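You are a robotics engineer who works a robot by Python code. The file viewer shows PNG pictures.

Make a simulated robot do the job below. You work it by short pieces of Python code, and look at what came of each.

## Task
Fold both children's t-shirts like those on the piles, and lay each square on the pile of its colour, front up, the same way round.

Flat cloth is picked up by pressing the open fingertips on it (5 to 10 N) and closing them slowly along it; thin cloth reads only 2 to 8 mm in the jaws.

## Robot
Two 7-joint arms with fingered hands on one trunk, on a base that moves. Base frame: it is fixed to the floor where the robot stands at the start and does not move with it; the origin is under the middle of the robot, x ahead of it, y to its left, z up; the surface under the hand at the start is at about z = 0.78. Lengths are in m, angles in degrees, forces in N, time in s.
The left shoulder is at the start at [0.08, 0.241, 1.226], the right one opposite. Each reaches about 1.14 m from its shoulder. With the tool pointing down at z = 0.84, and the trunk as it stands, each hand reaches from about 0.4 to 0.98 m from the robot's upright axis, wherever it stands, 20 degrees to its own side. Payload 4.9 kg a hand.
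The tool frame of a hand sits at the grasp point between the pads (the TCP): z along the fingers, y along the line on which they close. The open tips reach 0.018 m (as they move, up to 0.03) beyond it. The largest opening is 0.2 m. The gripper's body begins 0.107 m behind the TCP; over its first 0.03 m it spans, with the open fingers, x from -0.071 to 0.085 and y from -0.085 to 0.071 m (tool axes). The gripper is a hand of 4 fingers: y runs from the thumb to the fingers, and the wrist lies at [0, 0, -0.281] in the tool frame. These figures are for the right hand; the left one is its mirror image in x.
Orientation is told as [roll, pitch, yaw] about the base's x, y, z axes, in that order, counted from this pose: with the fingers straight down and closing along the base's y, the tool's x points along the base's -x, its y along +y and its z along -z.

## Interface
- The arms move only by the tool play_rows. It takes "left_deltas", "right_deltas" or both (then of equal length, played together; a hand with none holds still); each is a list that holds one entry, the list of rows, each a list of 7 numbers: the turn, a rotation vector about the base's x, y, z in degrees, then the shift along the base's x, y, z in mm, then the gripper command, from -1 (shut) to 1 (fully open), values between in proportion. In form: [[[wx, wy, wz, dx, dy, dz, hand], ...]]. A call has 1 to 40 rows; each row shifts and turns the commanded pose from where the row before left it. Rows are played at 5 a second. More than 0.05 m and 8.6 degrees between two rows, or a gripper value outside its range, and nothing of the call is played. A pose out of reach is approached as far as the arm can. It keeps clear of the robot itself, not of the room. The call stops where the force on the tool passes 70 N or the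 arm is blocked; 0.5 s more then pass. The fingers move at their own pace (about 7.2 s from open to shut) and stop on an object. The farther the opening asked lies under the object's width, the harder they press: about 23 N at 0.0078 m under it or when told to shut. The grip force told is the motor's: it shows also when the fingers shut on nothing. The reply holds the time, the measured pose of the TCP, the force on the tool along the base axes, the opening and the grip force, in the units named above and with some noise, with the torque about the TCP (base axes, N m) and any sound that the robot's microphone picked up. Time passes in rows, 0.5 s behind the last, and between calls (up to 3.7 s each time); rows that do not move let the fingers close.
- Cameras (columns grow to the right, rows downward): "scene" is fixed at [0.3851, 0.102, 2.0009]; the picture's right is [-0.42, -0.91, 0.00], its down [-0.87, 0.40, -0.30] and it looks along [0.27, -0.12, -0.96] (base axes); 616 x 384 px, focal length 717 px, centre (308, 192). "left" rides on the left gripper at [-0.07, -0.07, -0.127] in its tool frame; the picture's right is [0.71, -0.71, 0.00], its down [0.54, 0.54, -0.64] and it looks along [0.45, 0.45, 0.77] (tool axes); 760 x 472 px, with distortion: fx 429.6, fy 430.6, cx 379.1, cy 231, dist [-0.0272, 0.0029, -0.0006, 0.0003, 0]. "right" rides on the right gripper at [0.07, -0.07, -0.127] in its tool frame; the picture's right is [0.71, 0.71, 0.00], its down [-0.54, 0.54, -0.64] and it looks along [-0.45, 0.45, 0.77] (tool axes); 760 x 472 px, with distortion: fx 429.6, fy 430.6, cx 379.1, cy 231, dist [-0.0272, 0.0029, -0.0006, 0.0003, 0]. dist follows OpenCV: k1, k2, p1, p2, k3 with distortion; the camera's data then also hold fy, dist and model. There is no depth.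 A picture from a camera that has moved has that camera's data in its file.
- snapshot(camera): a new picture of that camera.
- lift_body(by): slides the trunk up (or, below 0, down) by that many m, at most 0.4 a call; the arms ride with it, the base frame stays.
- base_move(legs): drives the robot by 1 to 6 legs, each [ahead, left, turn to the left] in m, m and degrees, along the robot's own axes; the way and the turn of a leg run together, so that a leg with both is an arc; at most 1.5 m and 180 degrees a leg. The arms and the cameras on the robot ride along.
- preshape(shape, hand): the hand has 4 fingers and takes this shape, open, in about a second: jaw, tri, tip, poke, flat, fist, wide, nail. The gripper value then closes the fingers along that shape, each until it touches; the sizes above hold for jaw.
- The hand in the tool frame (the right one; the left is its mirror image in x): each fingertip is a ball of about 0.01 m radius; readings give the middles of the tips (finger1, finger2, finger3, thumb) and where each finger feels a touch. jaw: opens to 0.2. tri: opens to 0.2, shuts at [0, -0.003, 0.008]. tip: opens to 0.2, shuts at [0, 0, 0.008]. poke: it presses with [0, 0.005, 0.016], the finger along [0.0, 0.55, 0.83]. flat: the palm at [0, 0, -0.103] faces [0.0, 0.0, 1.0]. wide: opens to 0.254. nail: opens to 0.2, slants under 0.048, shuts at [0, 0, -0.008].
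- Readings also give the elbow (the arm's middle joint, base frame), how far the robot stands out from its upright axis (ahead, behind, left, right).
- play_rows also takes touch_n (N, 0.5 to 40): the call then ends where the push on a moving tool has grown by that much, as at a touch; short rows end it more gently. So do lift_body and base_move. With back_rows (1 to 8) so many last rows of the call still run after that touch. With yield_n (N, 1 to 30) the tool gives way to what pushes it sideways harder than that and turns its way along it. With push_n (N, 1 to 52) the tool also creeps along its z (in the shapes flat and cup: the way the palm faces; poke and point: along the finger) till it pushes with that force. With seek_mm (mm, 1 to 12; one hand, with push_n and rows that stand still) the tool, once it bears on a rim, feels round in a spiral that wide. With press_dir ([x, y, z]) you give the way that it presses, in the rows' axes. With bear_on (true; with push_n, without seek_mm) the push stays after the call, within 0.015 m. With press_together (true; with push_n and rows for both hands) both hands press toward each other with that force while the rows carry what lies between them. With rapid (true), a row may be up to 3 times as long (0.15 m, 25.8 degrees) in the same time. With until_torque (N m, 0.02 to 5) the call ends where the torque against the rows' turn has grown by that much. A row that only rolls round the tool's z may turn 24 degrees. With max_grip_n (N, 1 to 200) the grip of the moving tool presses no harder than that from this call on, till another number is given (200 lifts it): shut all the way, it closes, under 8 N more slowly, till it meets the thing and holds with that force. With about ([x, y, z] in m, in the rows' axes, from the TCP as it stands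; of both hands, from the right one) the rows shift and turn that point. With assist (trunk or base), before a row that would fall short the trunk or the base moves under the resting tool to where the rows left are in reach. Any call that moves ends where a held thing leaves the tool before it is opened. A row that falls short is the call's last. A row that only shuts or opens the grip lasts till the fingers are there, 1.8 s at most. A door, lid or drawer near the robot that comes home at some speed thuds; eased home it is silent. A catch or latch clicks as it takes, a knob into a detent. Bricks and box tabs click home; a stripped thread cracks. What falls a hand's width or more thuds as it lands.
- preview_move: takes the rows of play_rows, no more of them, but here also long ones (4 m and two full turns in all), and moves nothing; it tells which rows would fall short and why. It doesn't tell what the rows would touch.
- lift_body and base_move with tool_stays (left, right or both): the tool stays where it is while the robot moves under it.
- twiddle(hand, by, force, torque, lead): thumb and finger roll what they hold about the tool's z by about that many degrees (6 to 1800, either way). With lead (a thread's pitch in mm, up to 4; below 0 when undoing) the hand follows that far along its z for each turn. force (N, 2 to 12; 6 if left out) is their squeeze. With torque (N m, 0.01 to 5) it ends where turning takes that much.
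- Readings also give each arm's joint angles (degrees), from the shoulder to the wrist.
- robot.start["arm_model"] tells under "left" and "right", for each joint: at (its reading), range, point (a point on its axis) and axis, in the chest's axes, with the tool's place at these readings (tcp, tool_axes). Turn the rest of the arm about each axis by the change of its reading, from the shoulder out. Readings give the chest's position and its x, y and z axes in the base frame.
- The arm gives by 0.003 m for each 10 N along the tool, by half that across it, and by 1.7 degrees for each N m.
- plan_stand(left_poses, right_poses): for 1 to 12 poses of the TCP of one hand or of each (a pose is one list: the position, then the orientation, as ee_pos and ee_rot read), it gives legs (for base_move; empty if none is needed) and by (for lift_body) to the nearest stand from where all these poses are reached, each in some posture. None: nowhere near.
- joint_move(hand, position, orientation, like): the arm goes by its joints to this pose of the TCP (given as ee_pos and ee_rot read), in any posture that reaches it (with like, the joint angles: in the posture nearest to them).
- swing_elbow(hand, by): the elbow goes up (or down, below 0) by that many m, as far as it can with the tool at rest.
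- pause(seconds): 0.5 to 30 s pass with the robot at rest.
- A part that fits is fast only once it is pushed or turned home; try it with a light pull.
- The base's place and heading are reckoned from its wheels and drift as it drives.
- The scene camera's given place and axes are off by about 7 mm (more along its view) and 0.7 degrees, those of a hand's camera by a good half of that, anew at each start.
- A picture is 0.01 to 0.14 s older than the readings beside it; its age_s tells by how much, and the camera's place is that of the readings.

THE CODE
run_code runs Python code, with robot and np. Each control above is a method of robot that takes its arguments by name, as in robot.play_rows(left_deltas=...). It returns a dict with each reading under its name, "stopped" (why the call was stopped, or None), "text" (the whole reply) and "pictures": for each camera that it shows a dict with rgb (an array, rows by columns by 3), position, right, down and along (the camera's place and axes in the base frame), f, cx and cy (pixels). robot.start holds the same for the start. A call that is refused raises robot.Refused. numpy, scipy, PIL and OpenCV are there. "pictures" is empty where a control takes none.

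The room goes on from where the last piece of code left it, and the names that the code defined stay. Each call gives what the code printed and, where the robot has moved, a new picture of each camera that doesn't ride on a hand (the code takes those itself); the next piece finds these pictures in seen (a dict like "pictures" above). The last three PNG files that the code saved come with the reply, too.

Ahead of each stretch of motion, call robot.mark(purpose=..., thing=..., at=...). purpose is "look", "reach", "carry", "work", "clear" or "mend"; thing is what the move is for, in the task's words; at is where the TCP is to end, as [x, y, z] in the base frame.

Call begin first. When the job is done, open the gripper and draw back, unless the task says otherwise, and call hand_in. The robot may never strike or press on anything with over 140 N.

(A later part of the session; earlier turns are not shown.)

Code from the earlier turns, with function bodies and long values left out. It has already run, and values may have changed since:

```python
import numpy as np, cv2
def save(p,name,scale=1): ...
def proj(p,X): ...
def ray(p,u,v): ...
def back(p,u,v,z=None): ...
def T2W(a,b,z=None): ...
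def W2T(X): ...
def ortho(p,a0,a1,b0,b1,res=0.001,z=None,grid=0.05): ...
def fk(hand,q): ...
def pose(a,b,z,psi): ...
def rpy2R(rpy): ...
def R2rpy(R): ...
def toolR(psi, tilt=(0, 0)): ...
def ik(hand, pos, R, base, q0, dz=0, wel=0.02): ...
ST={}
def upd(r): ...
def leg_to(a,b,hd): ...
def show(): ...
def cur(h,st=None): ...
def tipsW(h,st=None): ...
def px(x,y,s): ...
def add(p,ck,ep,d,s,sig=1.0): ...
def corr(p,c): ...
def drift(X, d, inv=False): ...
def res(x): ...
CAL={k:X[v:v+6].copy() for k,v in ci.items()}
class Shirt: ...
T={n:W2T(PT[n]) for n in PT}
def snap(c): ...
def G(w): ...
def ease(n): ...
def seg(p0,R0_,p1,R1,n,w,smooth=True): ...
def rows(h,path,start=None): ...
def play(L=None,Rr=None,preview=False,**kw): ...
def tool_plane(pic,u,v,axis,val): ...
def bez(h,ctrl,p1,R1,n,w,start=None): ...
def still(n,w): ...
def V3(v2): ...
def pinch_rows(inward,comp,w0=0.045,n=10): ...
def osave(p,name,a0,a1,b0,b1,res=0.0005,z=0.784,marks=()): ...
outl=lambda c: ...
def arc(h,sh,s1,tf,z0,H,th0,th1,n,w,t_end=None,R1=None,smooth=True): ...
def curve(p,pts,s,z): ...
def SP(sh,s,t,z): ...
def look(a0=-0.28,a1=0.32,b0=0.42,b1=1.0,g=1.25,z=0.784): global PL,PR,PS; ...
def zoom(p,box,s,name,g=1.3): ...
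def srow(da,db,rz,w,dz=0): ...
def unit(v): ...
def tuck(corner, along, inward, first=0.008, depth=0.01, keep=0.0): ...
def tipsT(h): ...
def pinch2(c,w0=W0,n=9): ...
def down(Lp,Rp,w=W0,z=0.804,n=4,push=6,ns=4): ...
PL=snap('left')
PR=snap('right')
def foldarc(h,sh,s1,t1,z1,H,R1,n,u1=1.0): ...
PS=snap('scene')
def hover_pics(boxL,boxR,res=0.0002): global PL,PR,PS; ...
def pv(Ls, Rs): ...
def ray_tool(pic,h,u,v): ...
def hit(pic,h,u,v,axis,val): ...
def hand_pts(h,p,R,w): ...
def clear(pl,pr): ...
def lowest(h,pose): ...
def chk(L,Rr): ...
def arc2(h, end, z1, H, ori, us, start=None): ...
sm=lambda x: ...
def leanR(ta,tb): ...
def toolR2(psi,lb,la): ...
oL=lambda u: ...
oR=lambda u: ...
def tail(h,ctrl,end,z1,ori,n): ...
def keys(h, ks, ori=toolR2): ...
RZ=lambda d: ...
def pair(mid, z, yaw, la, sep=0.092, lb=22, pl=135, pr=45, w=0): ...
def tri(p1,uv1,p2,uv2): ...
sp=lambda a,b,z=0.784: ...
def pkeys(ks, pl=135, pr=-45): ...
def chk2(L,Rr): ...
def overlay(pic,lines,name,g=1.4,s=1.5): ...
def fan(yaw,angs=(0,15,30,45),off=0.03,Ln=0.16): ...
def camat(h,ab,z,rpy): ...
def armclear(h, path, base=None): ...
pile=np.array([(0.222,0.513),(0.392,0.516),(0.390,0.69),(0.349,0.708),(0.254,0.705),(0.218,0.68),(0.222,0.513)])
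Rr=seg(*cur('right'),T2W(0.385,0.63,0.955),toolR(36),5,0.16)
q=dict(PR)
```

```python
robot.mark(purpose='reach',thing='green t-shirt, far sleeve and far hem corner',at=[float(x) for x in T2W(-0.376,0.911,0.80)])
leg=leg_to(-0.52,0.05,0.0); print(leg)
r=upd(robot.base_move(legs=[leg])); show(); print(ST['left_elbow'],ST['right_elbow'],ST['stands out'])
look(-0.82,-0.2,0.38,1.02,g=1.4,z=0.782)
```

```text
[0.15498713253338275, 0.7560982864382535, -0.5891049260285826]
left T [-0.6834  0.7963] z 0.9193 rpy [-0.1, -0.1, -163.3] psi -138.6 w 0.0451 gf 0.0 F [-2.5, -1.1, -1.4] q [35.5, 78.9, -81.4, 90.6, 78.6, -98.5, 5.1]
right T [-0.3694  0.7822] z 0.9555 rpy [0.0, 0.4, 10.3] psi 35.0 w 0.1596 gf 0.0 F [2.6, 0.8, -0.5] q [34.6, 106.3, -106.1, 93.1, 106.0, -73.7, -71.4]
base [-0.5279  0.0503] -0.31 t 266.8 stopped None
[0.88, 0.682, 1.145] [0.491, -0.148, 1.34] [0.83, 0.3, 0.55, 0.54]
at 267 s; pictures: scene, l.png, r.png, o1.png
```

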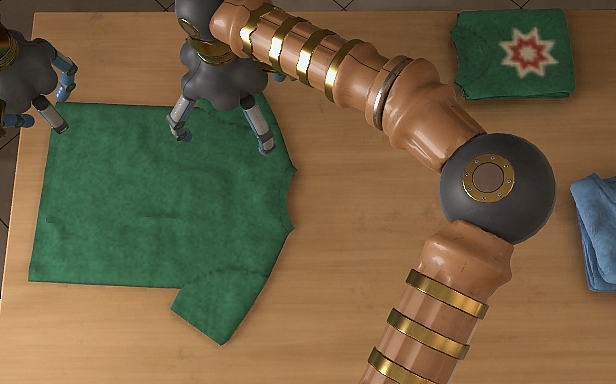

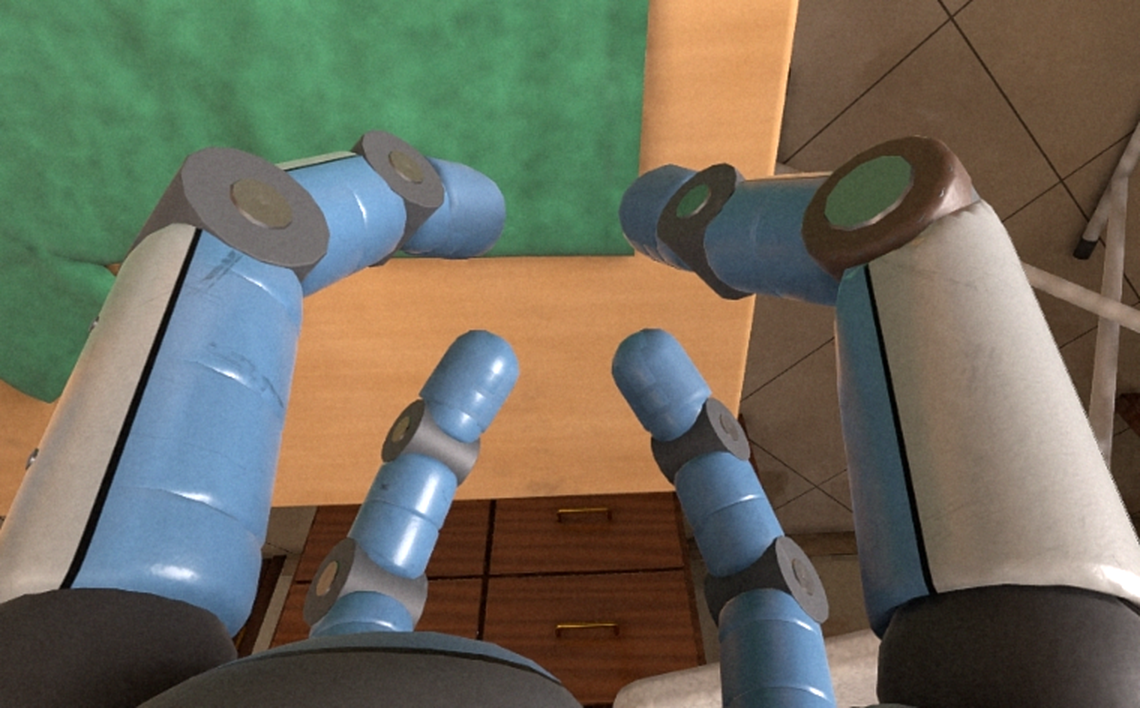

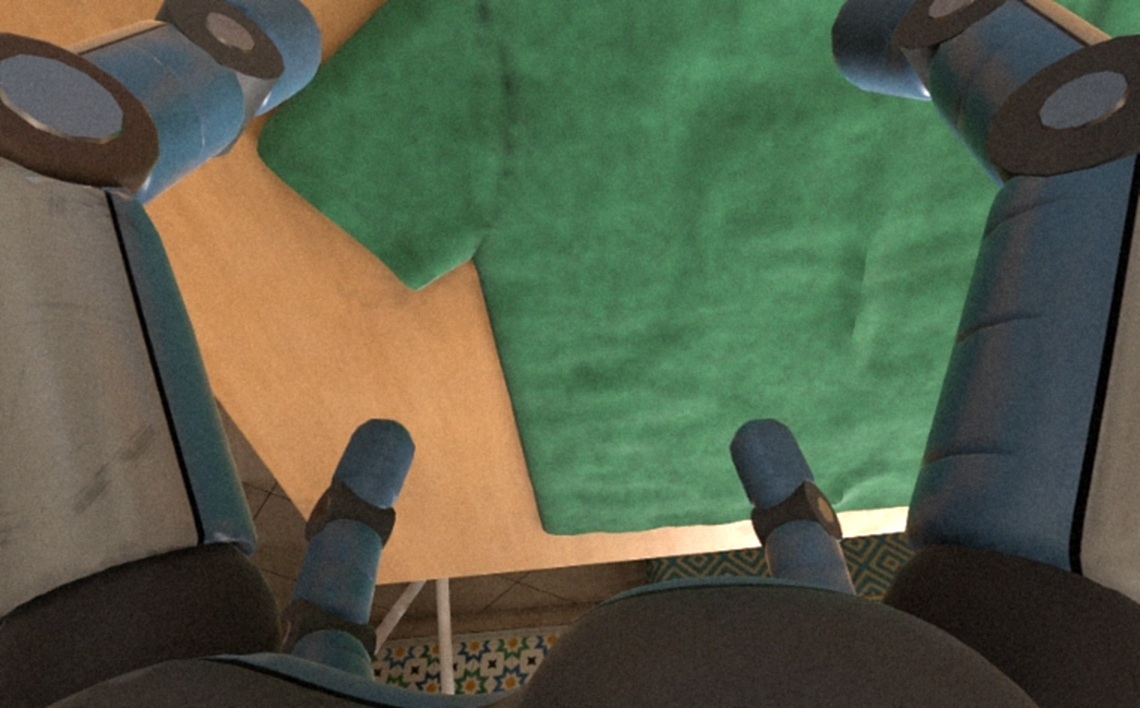

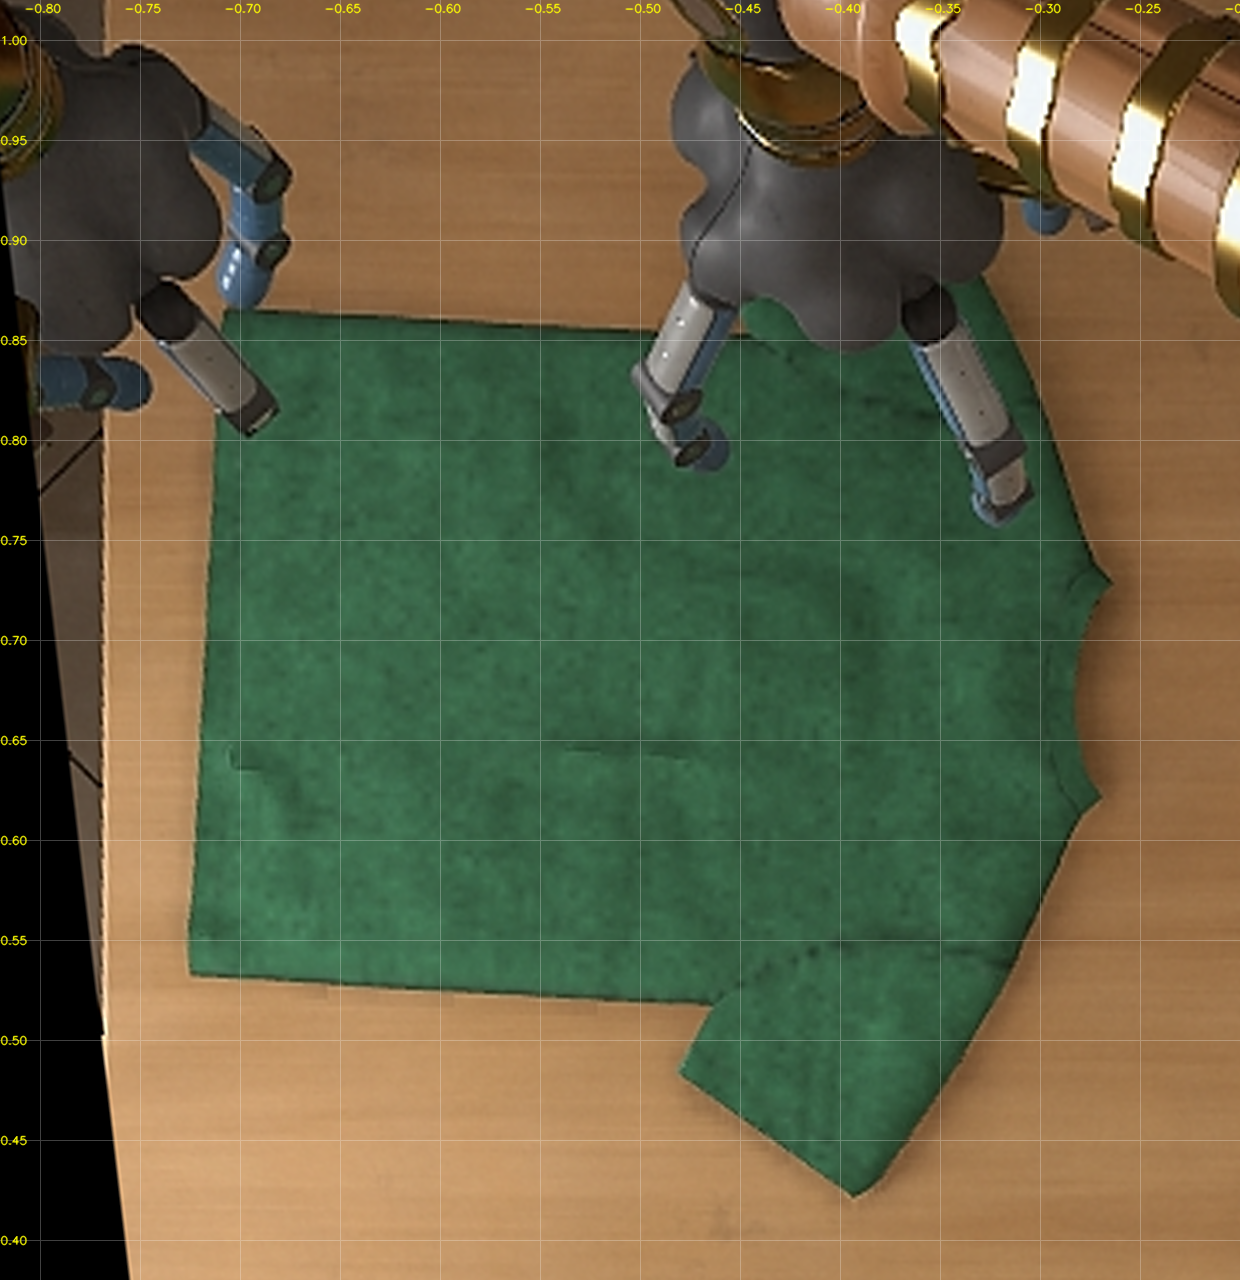

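```python
for uv in [(1083,255),(1100,480)]: print('foot',W2T(back(PL,uv[0]/1.5,uv[1]/1.5,0.0)).round(2))
for z in (0.8,0.9): print('board nose',W2T(back(PL,620/1.5,695/1.5,z)).round(2),W2T(back(PL,870/1.5,632/1.5,z)).round(2))
print('wall',W2T(back(PR,450/1.5,605/1.5,0.0)).round(2))
print(T.keys() if isinstance(T,dict) else T)
for nm,P,uv,ref in [('far hem L',PL,(634,256),(-0.708,0.866)),('armpit L',PL,(107,266),(-0.445,0.853)),('sleeve top L',PL,(52,402),(-0.366,0.943)),('far hem R',PR,(544,534),(-0.708,0.866)),('armpit R',PR,(473,260),(-0.445,0.853)),('sleeve bot R',PR,(416,290),(-0.458,0.892)),('sleeve top R',PR,(258,152),(-0.366,0.943))]:
    x=W2T(back(P,uv[0]/1.5,uv[1]/1.5,0.782)); print(nm,x.round(4),(x-np.array(ref)).round(4))
q=dict(PR); q['rgb']=np.clip(PR['rgb']*1.5,0,255); osave(q,'r.png',-0.5,-0.28,0.78,0.98,0.0002,z=0.782)
```

```text
foot [-1.64  1.41]
foot [-1.99  2.12]
board nose [-0.7   1.33] [-0.9   1.22]
board nose [-0.7   1.07] [-0.82  1.01]
wall [-2.2   1.52]
dict_keys(['bFA', 'bFC', 'bFH', 'bFSb', 'bFSt', 'bNA', 'bNC', 'bNH', 'bNSb', 'bNSt', 'gFA', 'gFC', 'gFH', 'gFSb', 'gFSt', 'gNA', 'gNC', 'gNH', 'gNSb', 'gNSt', 'pFC', 'pFcorner', 'pFfold', 'pNfold', 'star', 'tNL'])
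far hem L [-0.7134  0.8648] [-0.0054 -0.0012]
armpit L [-0.4544  0.8519] [-0.0094 -0.0011]
sleeve top L [-0.3709  0.9405] [-0.0049 -0.0025]
far hem R [-0.7147  0.8662] [-0.0067  0.0002]
armpit R [-0.4509  0.8525] [-0.0059 -0.0005]
sleeve bot R [-0.4647  0.8905] [-0.0067 -0.0015]
sleeve top R [-0.371   0.9413] [-0.005  -0.0017]
at 267 s; pictures: r.png
```

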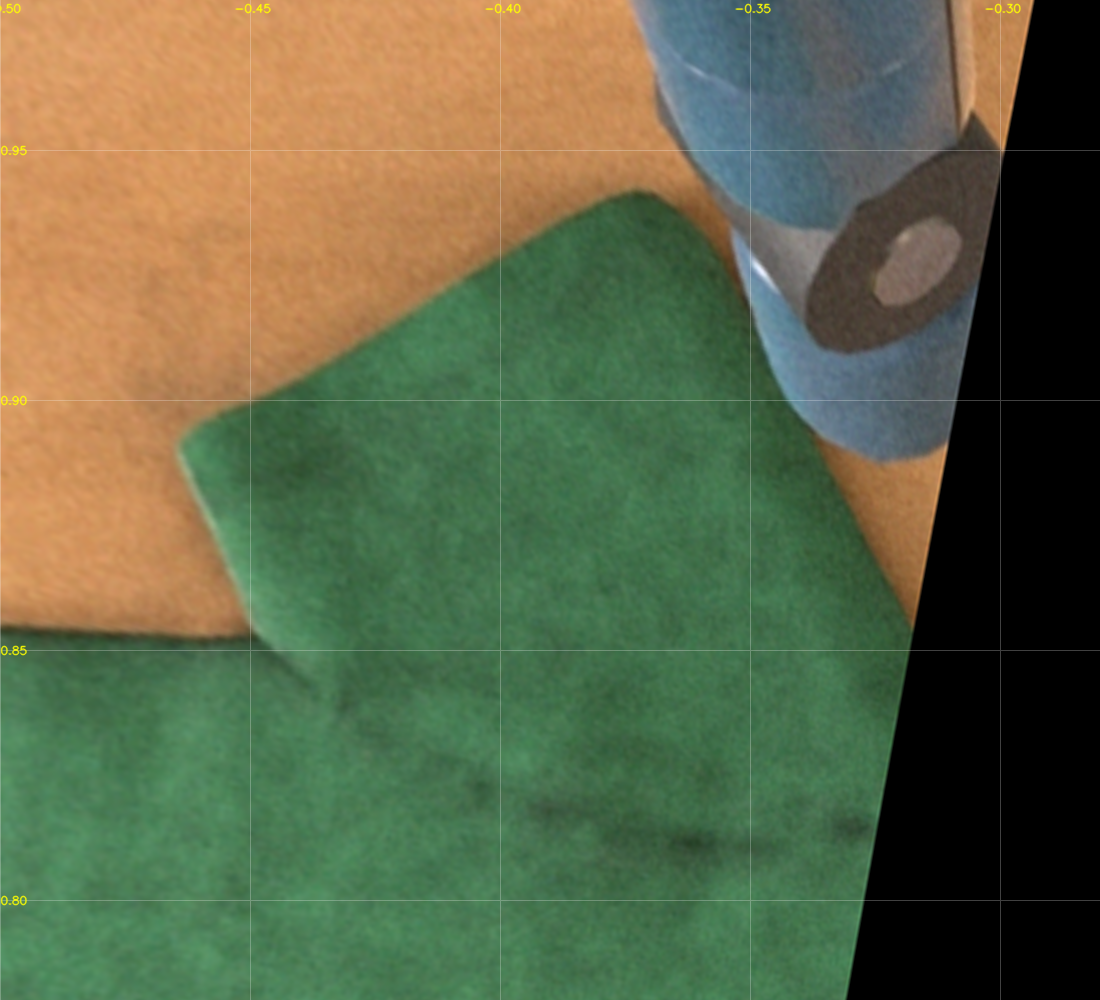

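```python
OFF=np.array([-0.006,-0.001])
def snap(c):
    p=robot.snapshot(camera=c)['pictures'][c]; p=corr(p,CAL[c])
    if c=='scene':
        p=dict(p); p['position']=np.array(p['position'])+V3(OFF)
    return p
GR=Shirt((-0.2664+OFF[0],0.6758+OFF[1]),(-0.7168+OFF[0],0.6998+OFF[1]))
print(GR.st((-0.364,0.947)),GR.st((-0.714,0.8655)))
Lp=np.array((-0.714,0.8655))+0.0245*(np.array((-0.052,-0.999))+np.array((0.999,-0.05))); Rp=np.array((-0.3742,0.9135)); print(Lp)
n=20
L=bez('left',[T2W(*Lp,0.90)],T2W(*Lp,0.815),toolR(222),n,0.047)
Rr=bez('right',[T2W(-0.372,0.89,0.94),T2W(*Rp,0.88)],T2W(*Rp,0.815),toolR(-17),n,0.047)
chk(L,Rr)
r=play(L,Rr,preview=True)
assert 'every row is in reach' in r['text']
r=play(L,Rr)
def hover_pics(boxL,boxR,res=0.0002,z=0.783):
    global PL,PR,PS
    PL=snap('left'); PR=snap('right'); PS=snap('scene')
    for p,h,bx,nm,g in [(PL,'left',boxL,'l.png',1.3),(PR,'right',boxR,'r.png',1.6)]:
        q=dict(p); q['rgb']=np.clip(p['rgb']*g,0,255); osave(q,nm,bx[0]-0.09,bx[0]+0.09,bx[1]-0.08,bx[1]+0.08,res,z=z,marks=tipsT(h))
    print('tips L',np.round(tipsT('left'),4).tolist(),'R',np.round(tipsT('right'),4).tolist())
hover_pics(Lp,Rp)
```

```text
[0.106  0.2669] [0.4511 0.1669]
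[-0.6908  0.8398]
clear [0.182, 0.181, 0.18, 0.179, 0.175, 0.172, 0.169, 0.167, 0.166, 0.165, 0.165, 0.166, 0.167, 0.169, 0.171, 0.173, 0.173, 0.173, 0.173, 0.173]
low L 0.797 R 0.797
left max step 0.0 7.8
right max step 3.8 13.1
every row is in reach
left fingertips at the last pose, as now bent (base frame): [[1.018, 0.265, 0.807], [1.061, 0.244, 0.807], [1.082, 0.285, 0.808], [1.041, 0.307, 0.807]]
right fingertips at the last pose, as now bent (base frame): [[0.918, 0.016, 0.807], [1.045, 0.023, 0.807], [1.052, -0.103, 0.807], [0.926, -0.11, 0.807]]
left T [-0.6894  0.8399] z 0.8165 rpy [0.0, 0.2, -162.8] psi -138.1 w 0.0451 gf 0.1 F [-2.5, -0.7, -0.1] q [32.2, 73.3, -85.3, 78.9, 72.3, -91.0, -2.1]
right T [-0.3722  0.9135] z 0.815 rpy [0.1, 0.0, -41.5] psi -16.8 w 0.0473 gf 0.0 F [1.6, 1.6, 0.2] q [18.6, 92.4, -115.5, 58.0, 106.1, -69.6, -37.4]
base [-0.5274  0.0502] -0.31 t 271.9 stopped None
tips L [[-0.6664, 0.8139], [-0.6648, 0.8621], [-0.7119, 0.8649], [-0.7135, 0.8176]] R [[-0.3813, 0.8817], [-0.4039, 0.9226], [-0.3627, 0.9449], [-0.3396, 0.9034]]
at 272 s; pictures: scene, l.png, r.png
```

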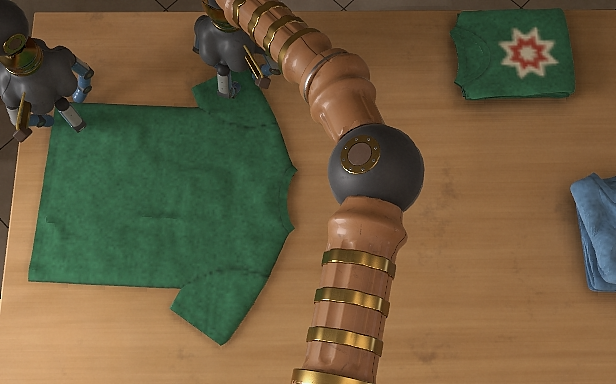

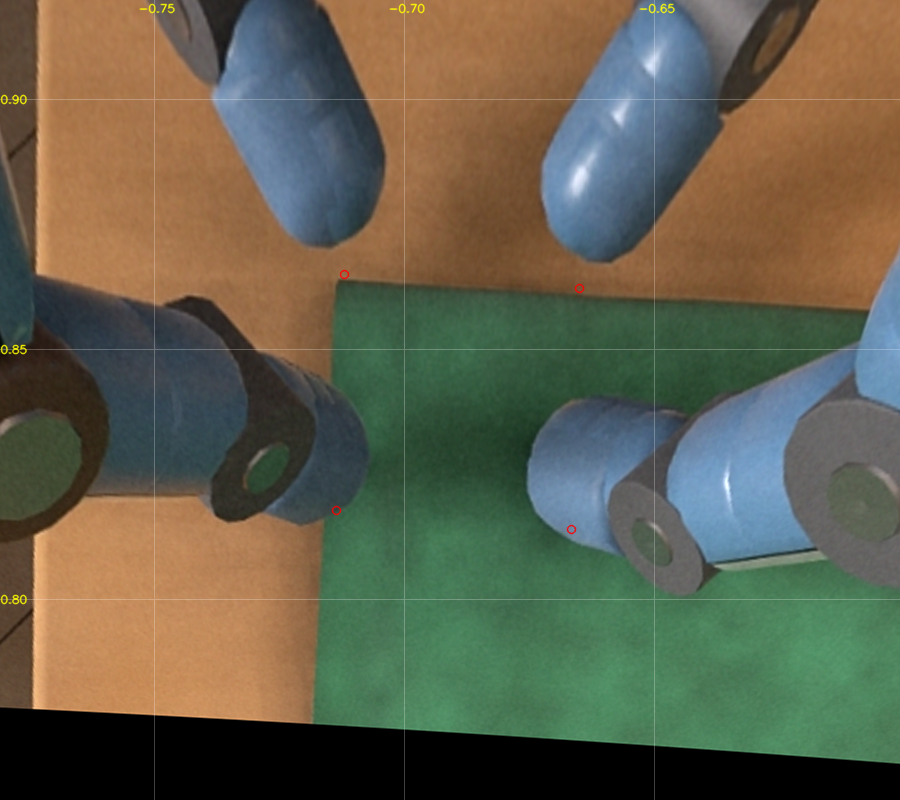

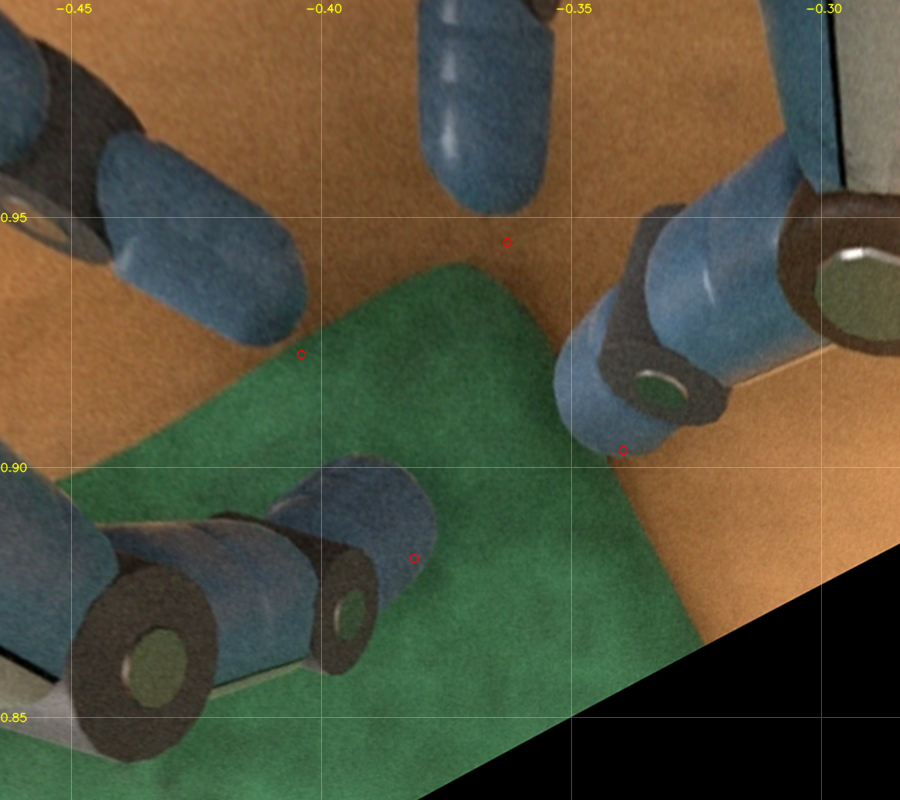

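```python
Lp=(-0.6888,0.8372); Rp=(-0.3780,0.9095)
down(Lp,Rp,w=0.048,z=0.805,n=3)
r=upd(robot.play_rows(left_deltas=[still(4,0.048)+pinch2((0.0095,-0.0105),0.048,9)],right_deltas=[still(4,0.048)+pinch2((-0.004,-0.0134),0.048,9)],push_n=7)); show()
print(ST['left_fingertips'],ST['right_fingertips'])
look(-0.82,-0.2,0.38,1.02,g=1.4,z=0.782)
for h in ('left','right'): print(GR.st(W2T(cur(h)[0])))
```

```text
left T [-0.6882  0.8375] z 0.8046 rpy [0.0, 0.1, -162.8] psi -138.1 w 0.0456 gf 0.0 F [-1.3, -0.4, 1.9] q [32.2, 72.4, -85.8, 78.8, 71.5, -90.4, -2.0]
right T [-0.3786  0.9092] z 0.8045 rpy [0.1, 0.0, -41.5] psi -16.8 w 0.0473 gf 0.1 F [2.2, 0.7, -1.2] q [18.3, 91.6, -115.6, 58.4, 105.4, -69.0, -36.5]
base [-0.5274  0.0502] -0.31 t 273.0 stopped None
left T [-0.6796  0.8275] z 0.7948 rpy [-0.1, 0.3, -162.8] psi -138.1 w 0.0286 gf 23.0 F [0.7, 1.6, 8.0] q [32.2, 71.2, -86.2, 80.1, 70.3, -90.3, -0.6]
right T [-0.3821  0.8969] z 0.7958 rpy [0.1, -0.2, -41.5] psi -16.8 w 0.0269 gf 23.2 F [3.6, 0.3, 7.5] q [19.3, 91.3, -115.6, 61.4, 103.8, -68.0, -34.1]
base [-0.5274  0.0502] -0.31 t 276.7 stopped None
[[-0.0087, -0.001, -0.0013], [-0.0022, 0.0116, 0.0009], [0.0117, 0.0002, 0.001], [0.0002, -0.0128, 0.0023]] [[0.0075, 0.0004, -0.0002], [0.0021, 0.0118, 0.0019], [-0.0125, -0.0004, 0.0023], [-0.0001, -0.0152, 0.0033]]
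[0.4147 0.1308]
[0.1214 0.2159]
at 277 s; pictures: scene, l.png, r.png, o1.png
```

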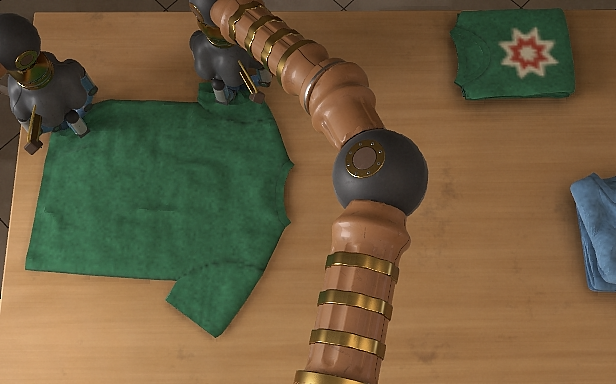

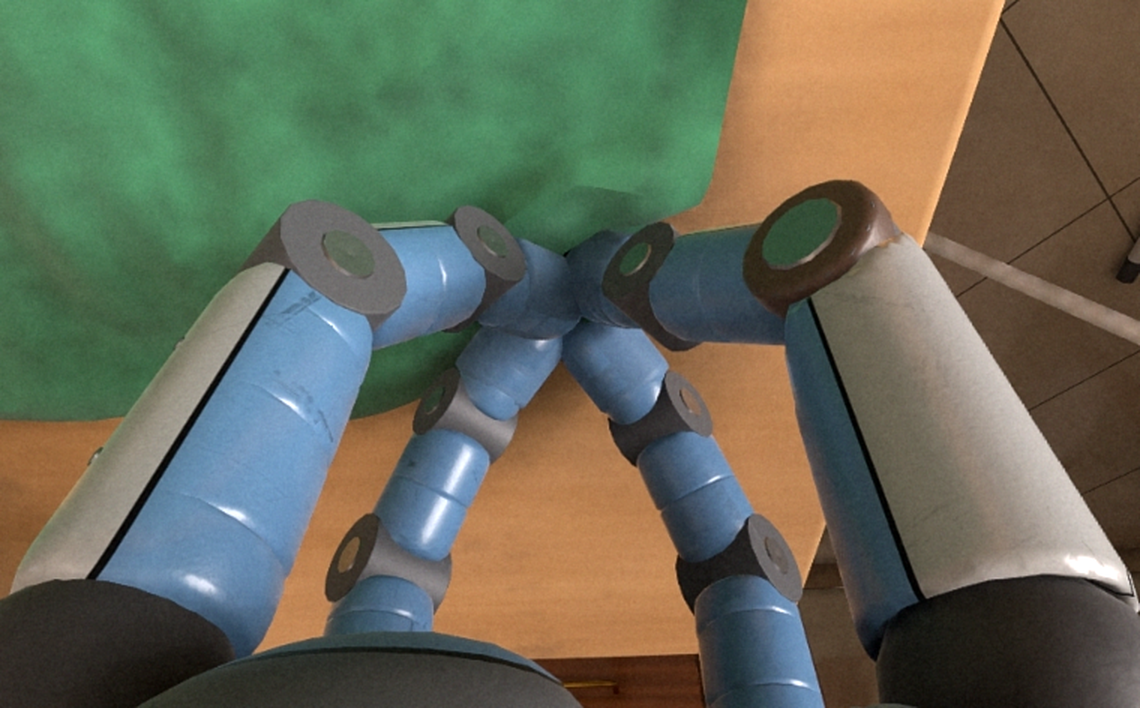

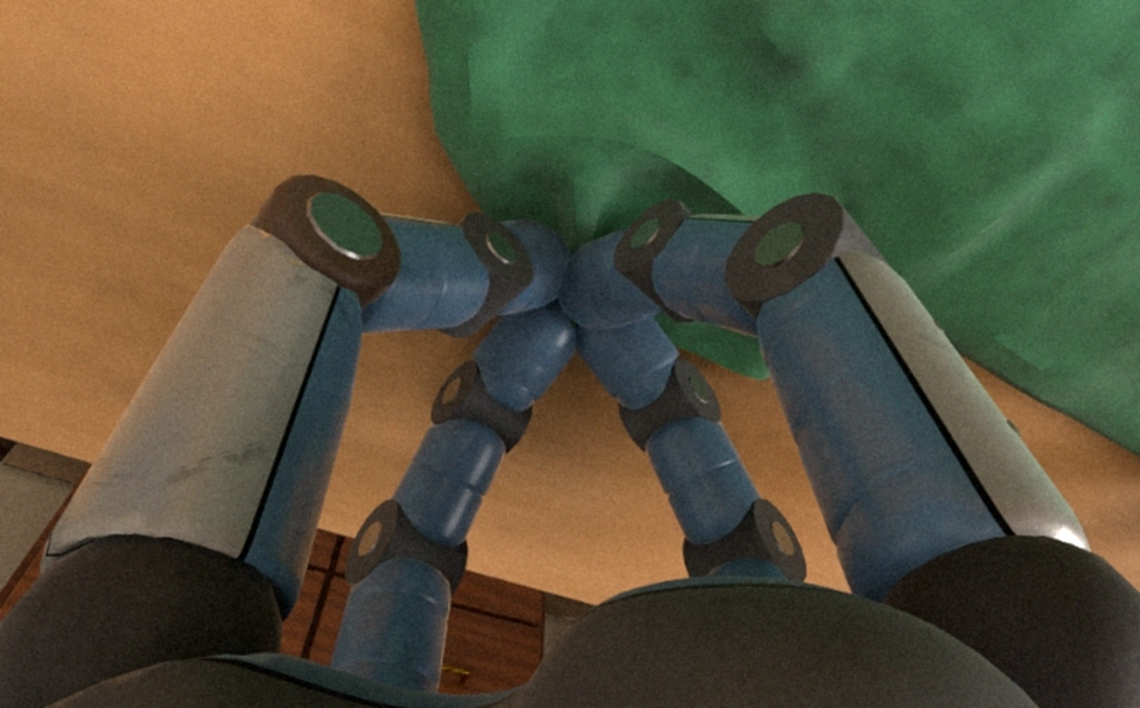

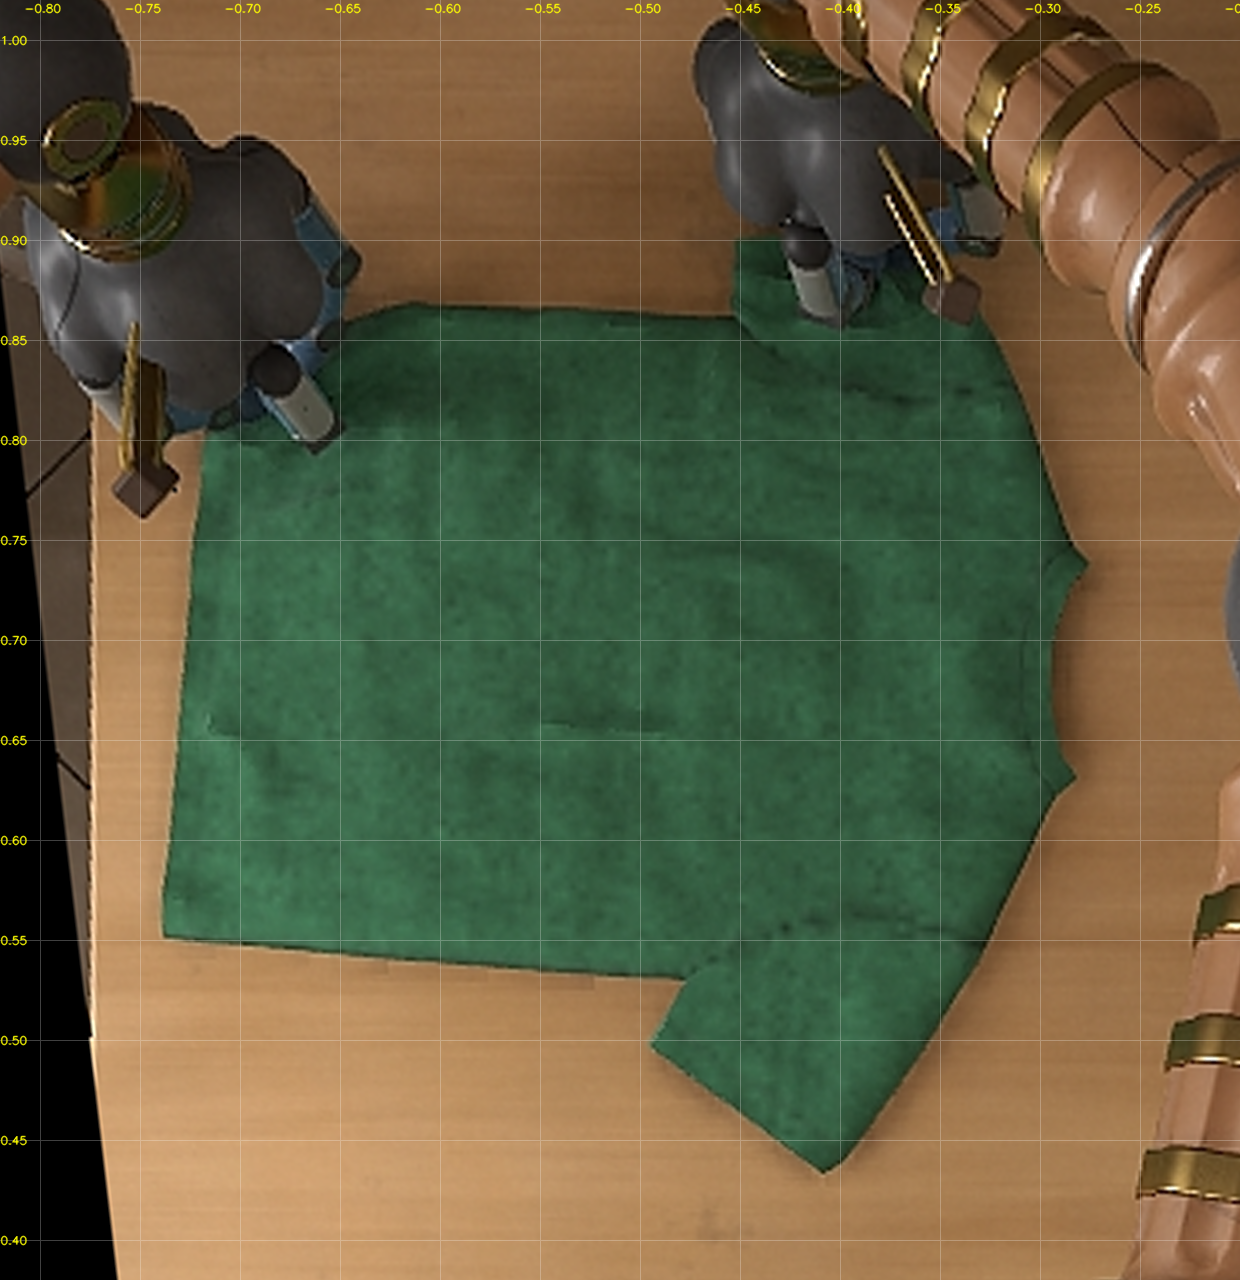

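```python
GR=Shirt((-0.279,0.6845),(-0.7264,0.7176))
eT=GR.P(0,1)-GR.P(0,0); eS=GR.P(1,0)-GR.P(0,0); print(eT,eS)
for h in ('left','right'): print(GR.st(W2T(cur(h)[0])))
RL0=toolR(221.9); RR0=toolR(-16.8)
N=20
L=foldarc('left',GR,0.409,0.078,0.826,0.014,leanR(*(-44*eT))@RL0,N)
Rr=foldarc('right',GR,0.119,0.022,0.835,0.070,leanR(*(-42*eT))@RR0,N)
chk2(L,Rr); print([round(float(np.linalg.norm(a[0]-b[0])),3) for a,b in zip(L,Rr)],np.linalg.norm(cur('left')[0]-cur('right')[0]))
r=play(L,Rr,preview=True)
assert 'every row is in reach' in r['text']
robot.mark(purpose='work',thing='green t-shirt, fold the far side in',at=[float(x) for x in Rr[-1][0]])
r=play(L,Rr)
def glook(a0=-0.8,a1=-0.2,b0=0.42,b1=0.95,ext=0.089,z=0.785):
    look(a0,a1,b0,b1,g=1.5,z=z)
    q=dict(PS); q['rgb']=np.clip(PS['rgb']*1.3,0,255)
    osave(q,'o1.png',a0,a1,b0,b1,z=z,marks=[np.array([GR.P(0,t),GR.P(0.45,t)]) for t in (ext,-ext)])
glook()
```

```text
[0.0738 0.9973] [-0.9973  0.0738]
[0.41   0.1131]
[0.1185 0.2042]
clear [0.168, 0.167, 0.167, 0.167, 0.166, 0.165, 0.163, 0.162, 0.161, 0.16, 0.16, 0.158, 0.157, 0.156, 0.156, 0.156, 0.156, 0.157, 0.157, 0.158]
low L 0.778 R 0.784
left max step 2.7 4.9
right max step 2.6 18.5
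[0.305, 0.305, 0.305, 0.304, 0.303, 0.302, 0.301, 0.3, 0.299, 0.298, 0.297, 0.296, 0.296, 0.296, 0.296, 0.296, 0.296, 0.296, 0.296, 0.295] 0.3053965946110074
every row is in reach
left fingertips at the last pose, as now bent (base frame): [[0.997, 0.285, 0.818], [1.004, 0.276, 0.825], [1.014, 0.292, 0.826], [1.003, 0.298, 0.813]]
right fingertips at the last pose, as now bent (base frame): [[0.81, 0.065, 0.827], [0.822, 0.07, 0.831], [0.822, 0.053, 0.838], [0.807, 0.048, 0.827]]
left T [-0.6804  0.7919] z 0.8213 rpy [34.7, 28.7, -153.6] psi -128.9 w 0.0199 gf 23.4 F [-3.9, 1.1, 0.9] q [54.1, 62.4, -101.3, 118.7, 20.7, -74.2, 22.8]
right T [-0.396   0.7143] z 0.8321 rpy [11.3, -40.7, -45.7] psi -21.0 w 0.0227 gf 22.7 F [2.5, 1.6, -1.5] q [33.4, 98.6, -125.0, 127.9, 30.2, -72.5, 42.6]
base [-0.5274  0.0502] -0.31 t 281.2 stopped None
at 281 s; pictures: scene, l.png, r.png, o1.png
```

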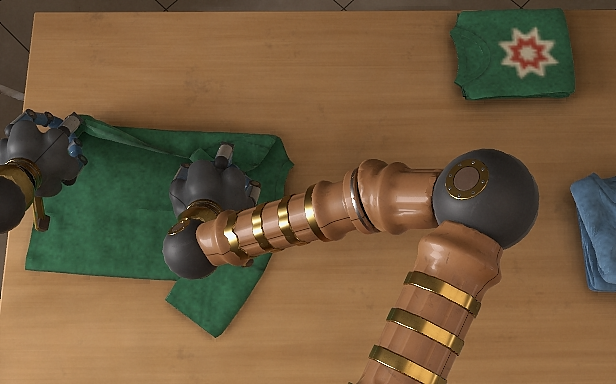

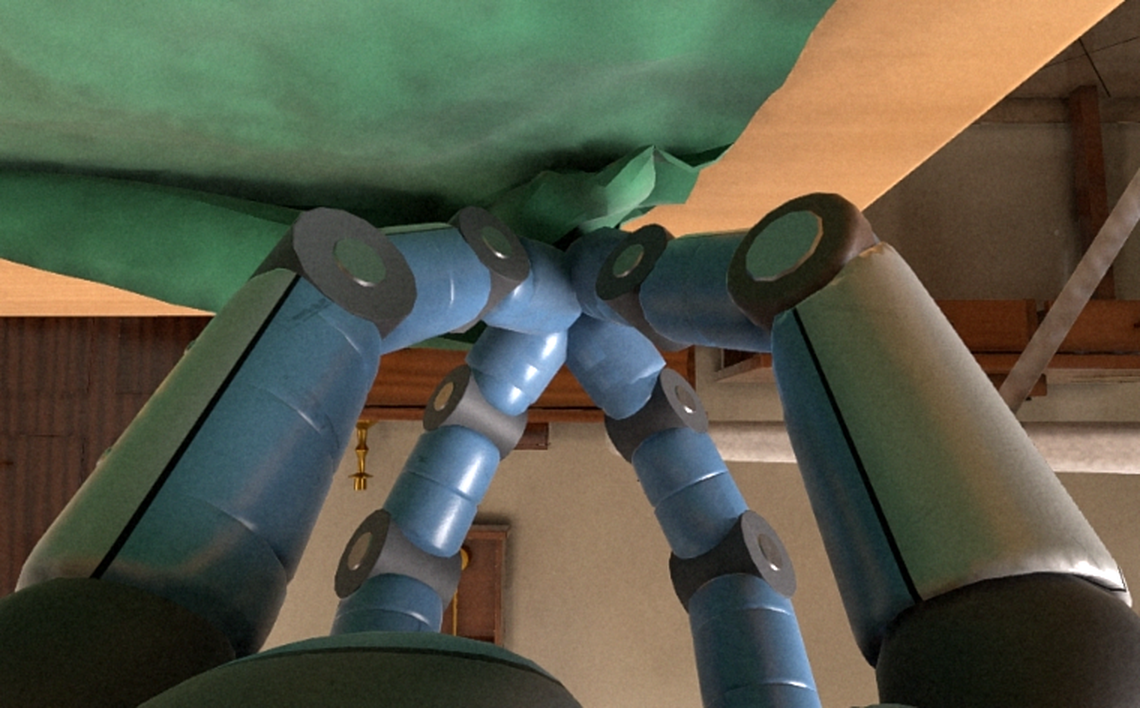

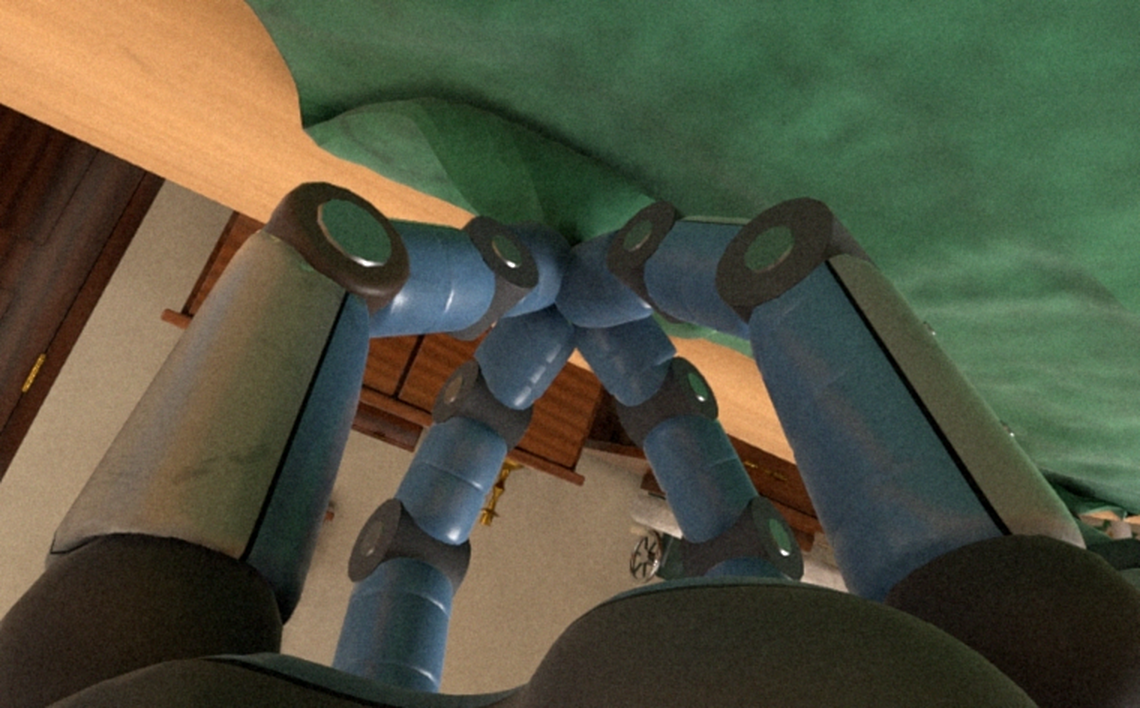

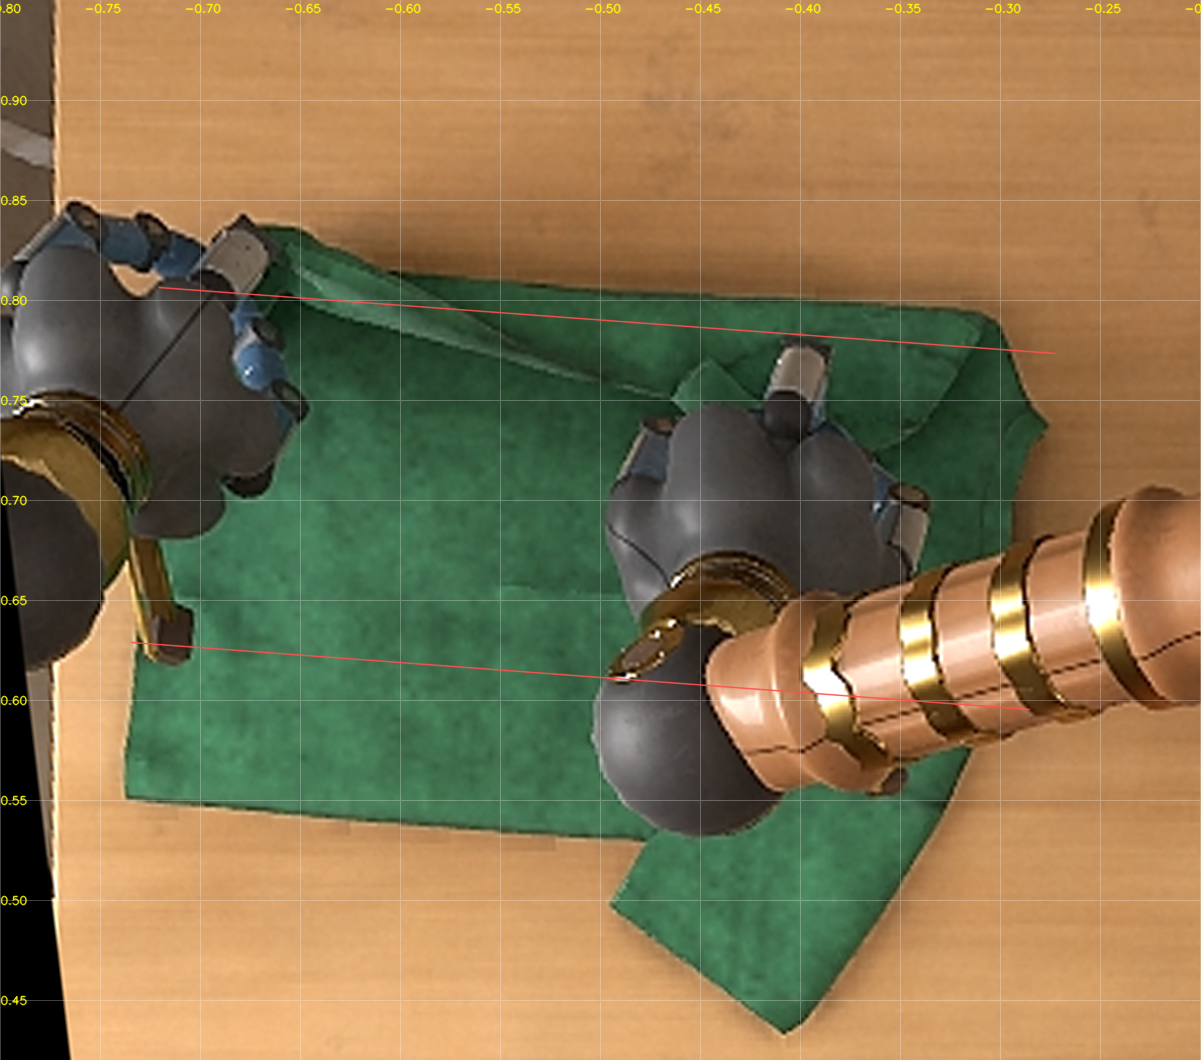

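```python
L=seg(*cur('left'),SP(GR,0.409,0.045,0.818),cur('left')[1],6,0)
Rr=seg(*cur('right'),SP(GR,0.119,-0.006,0.824),cur('right')[1],6,0)
chk2(L,Rr)
r=play(L,Rr)
glook()
```

```text
clear [0.157, 0.157, 0.157, 0.158, 0.158, 0.158]
low L 0.792 R 0.795
left max step 0.0 6.7
right max step 0.0 5.8
left T [-0.6833  0.7593] z 0.8184 rpy [34.7, 28.7, -153.6] psi -128.9 w 0.0199 gf 22.7 F [-0.5, -0.2, -0.7] q [57.0, 61.7, -104.0, 123.4, 18.7, -76.2, 24.0]
right T [-0.3978  0.687 ] z 0.8239 rpy [11.3, -40.6, -45.8] psi -21.1 w 0.0227 gf 23.1 F [1.5, -0.4, -1.2] q [33.1, 97.6, -126.3, 130.9, 28.3, -75.7, 45.1]
base [-0.5274  0.0502] -0.31 t 282.9 stopped None
at 283 s; pictures: scene, l.png, r.png, o1.png
```

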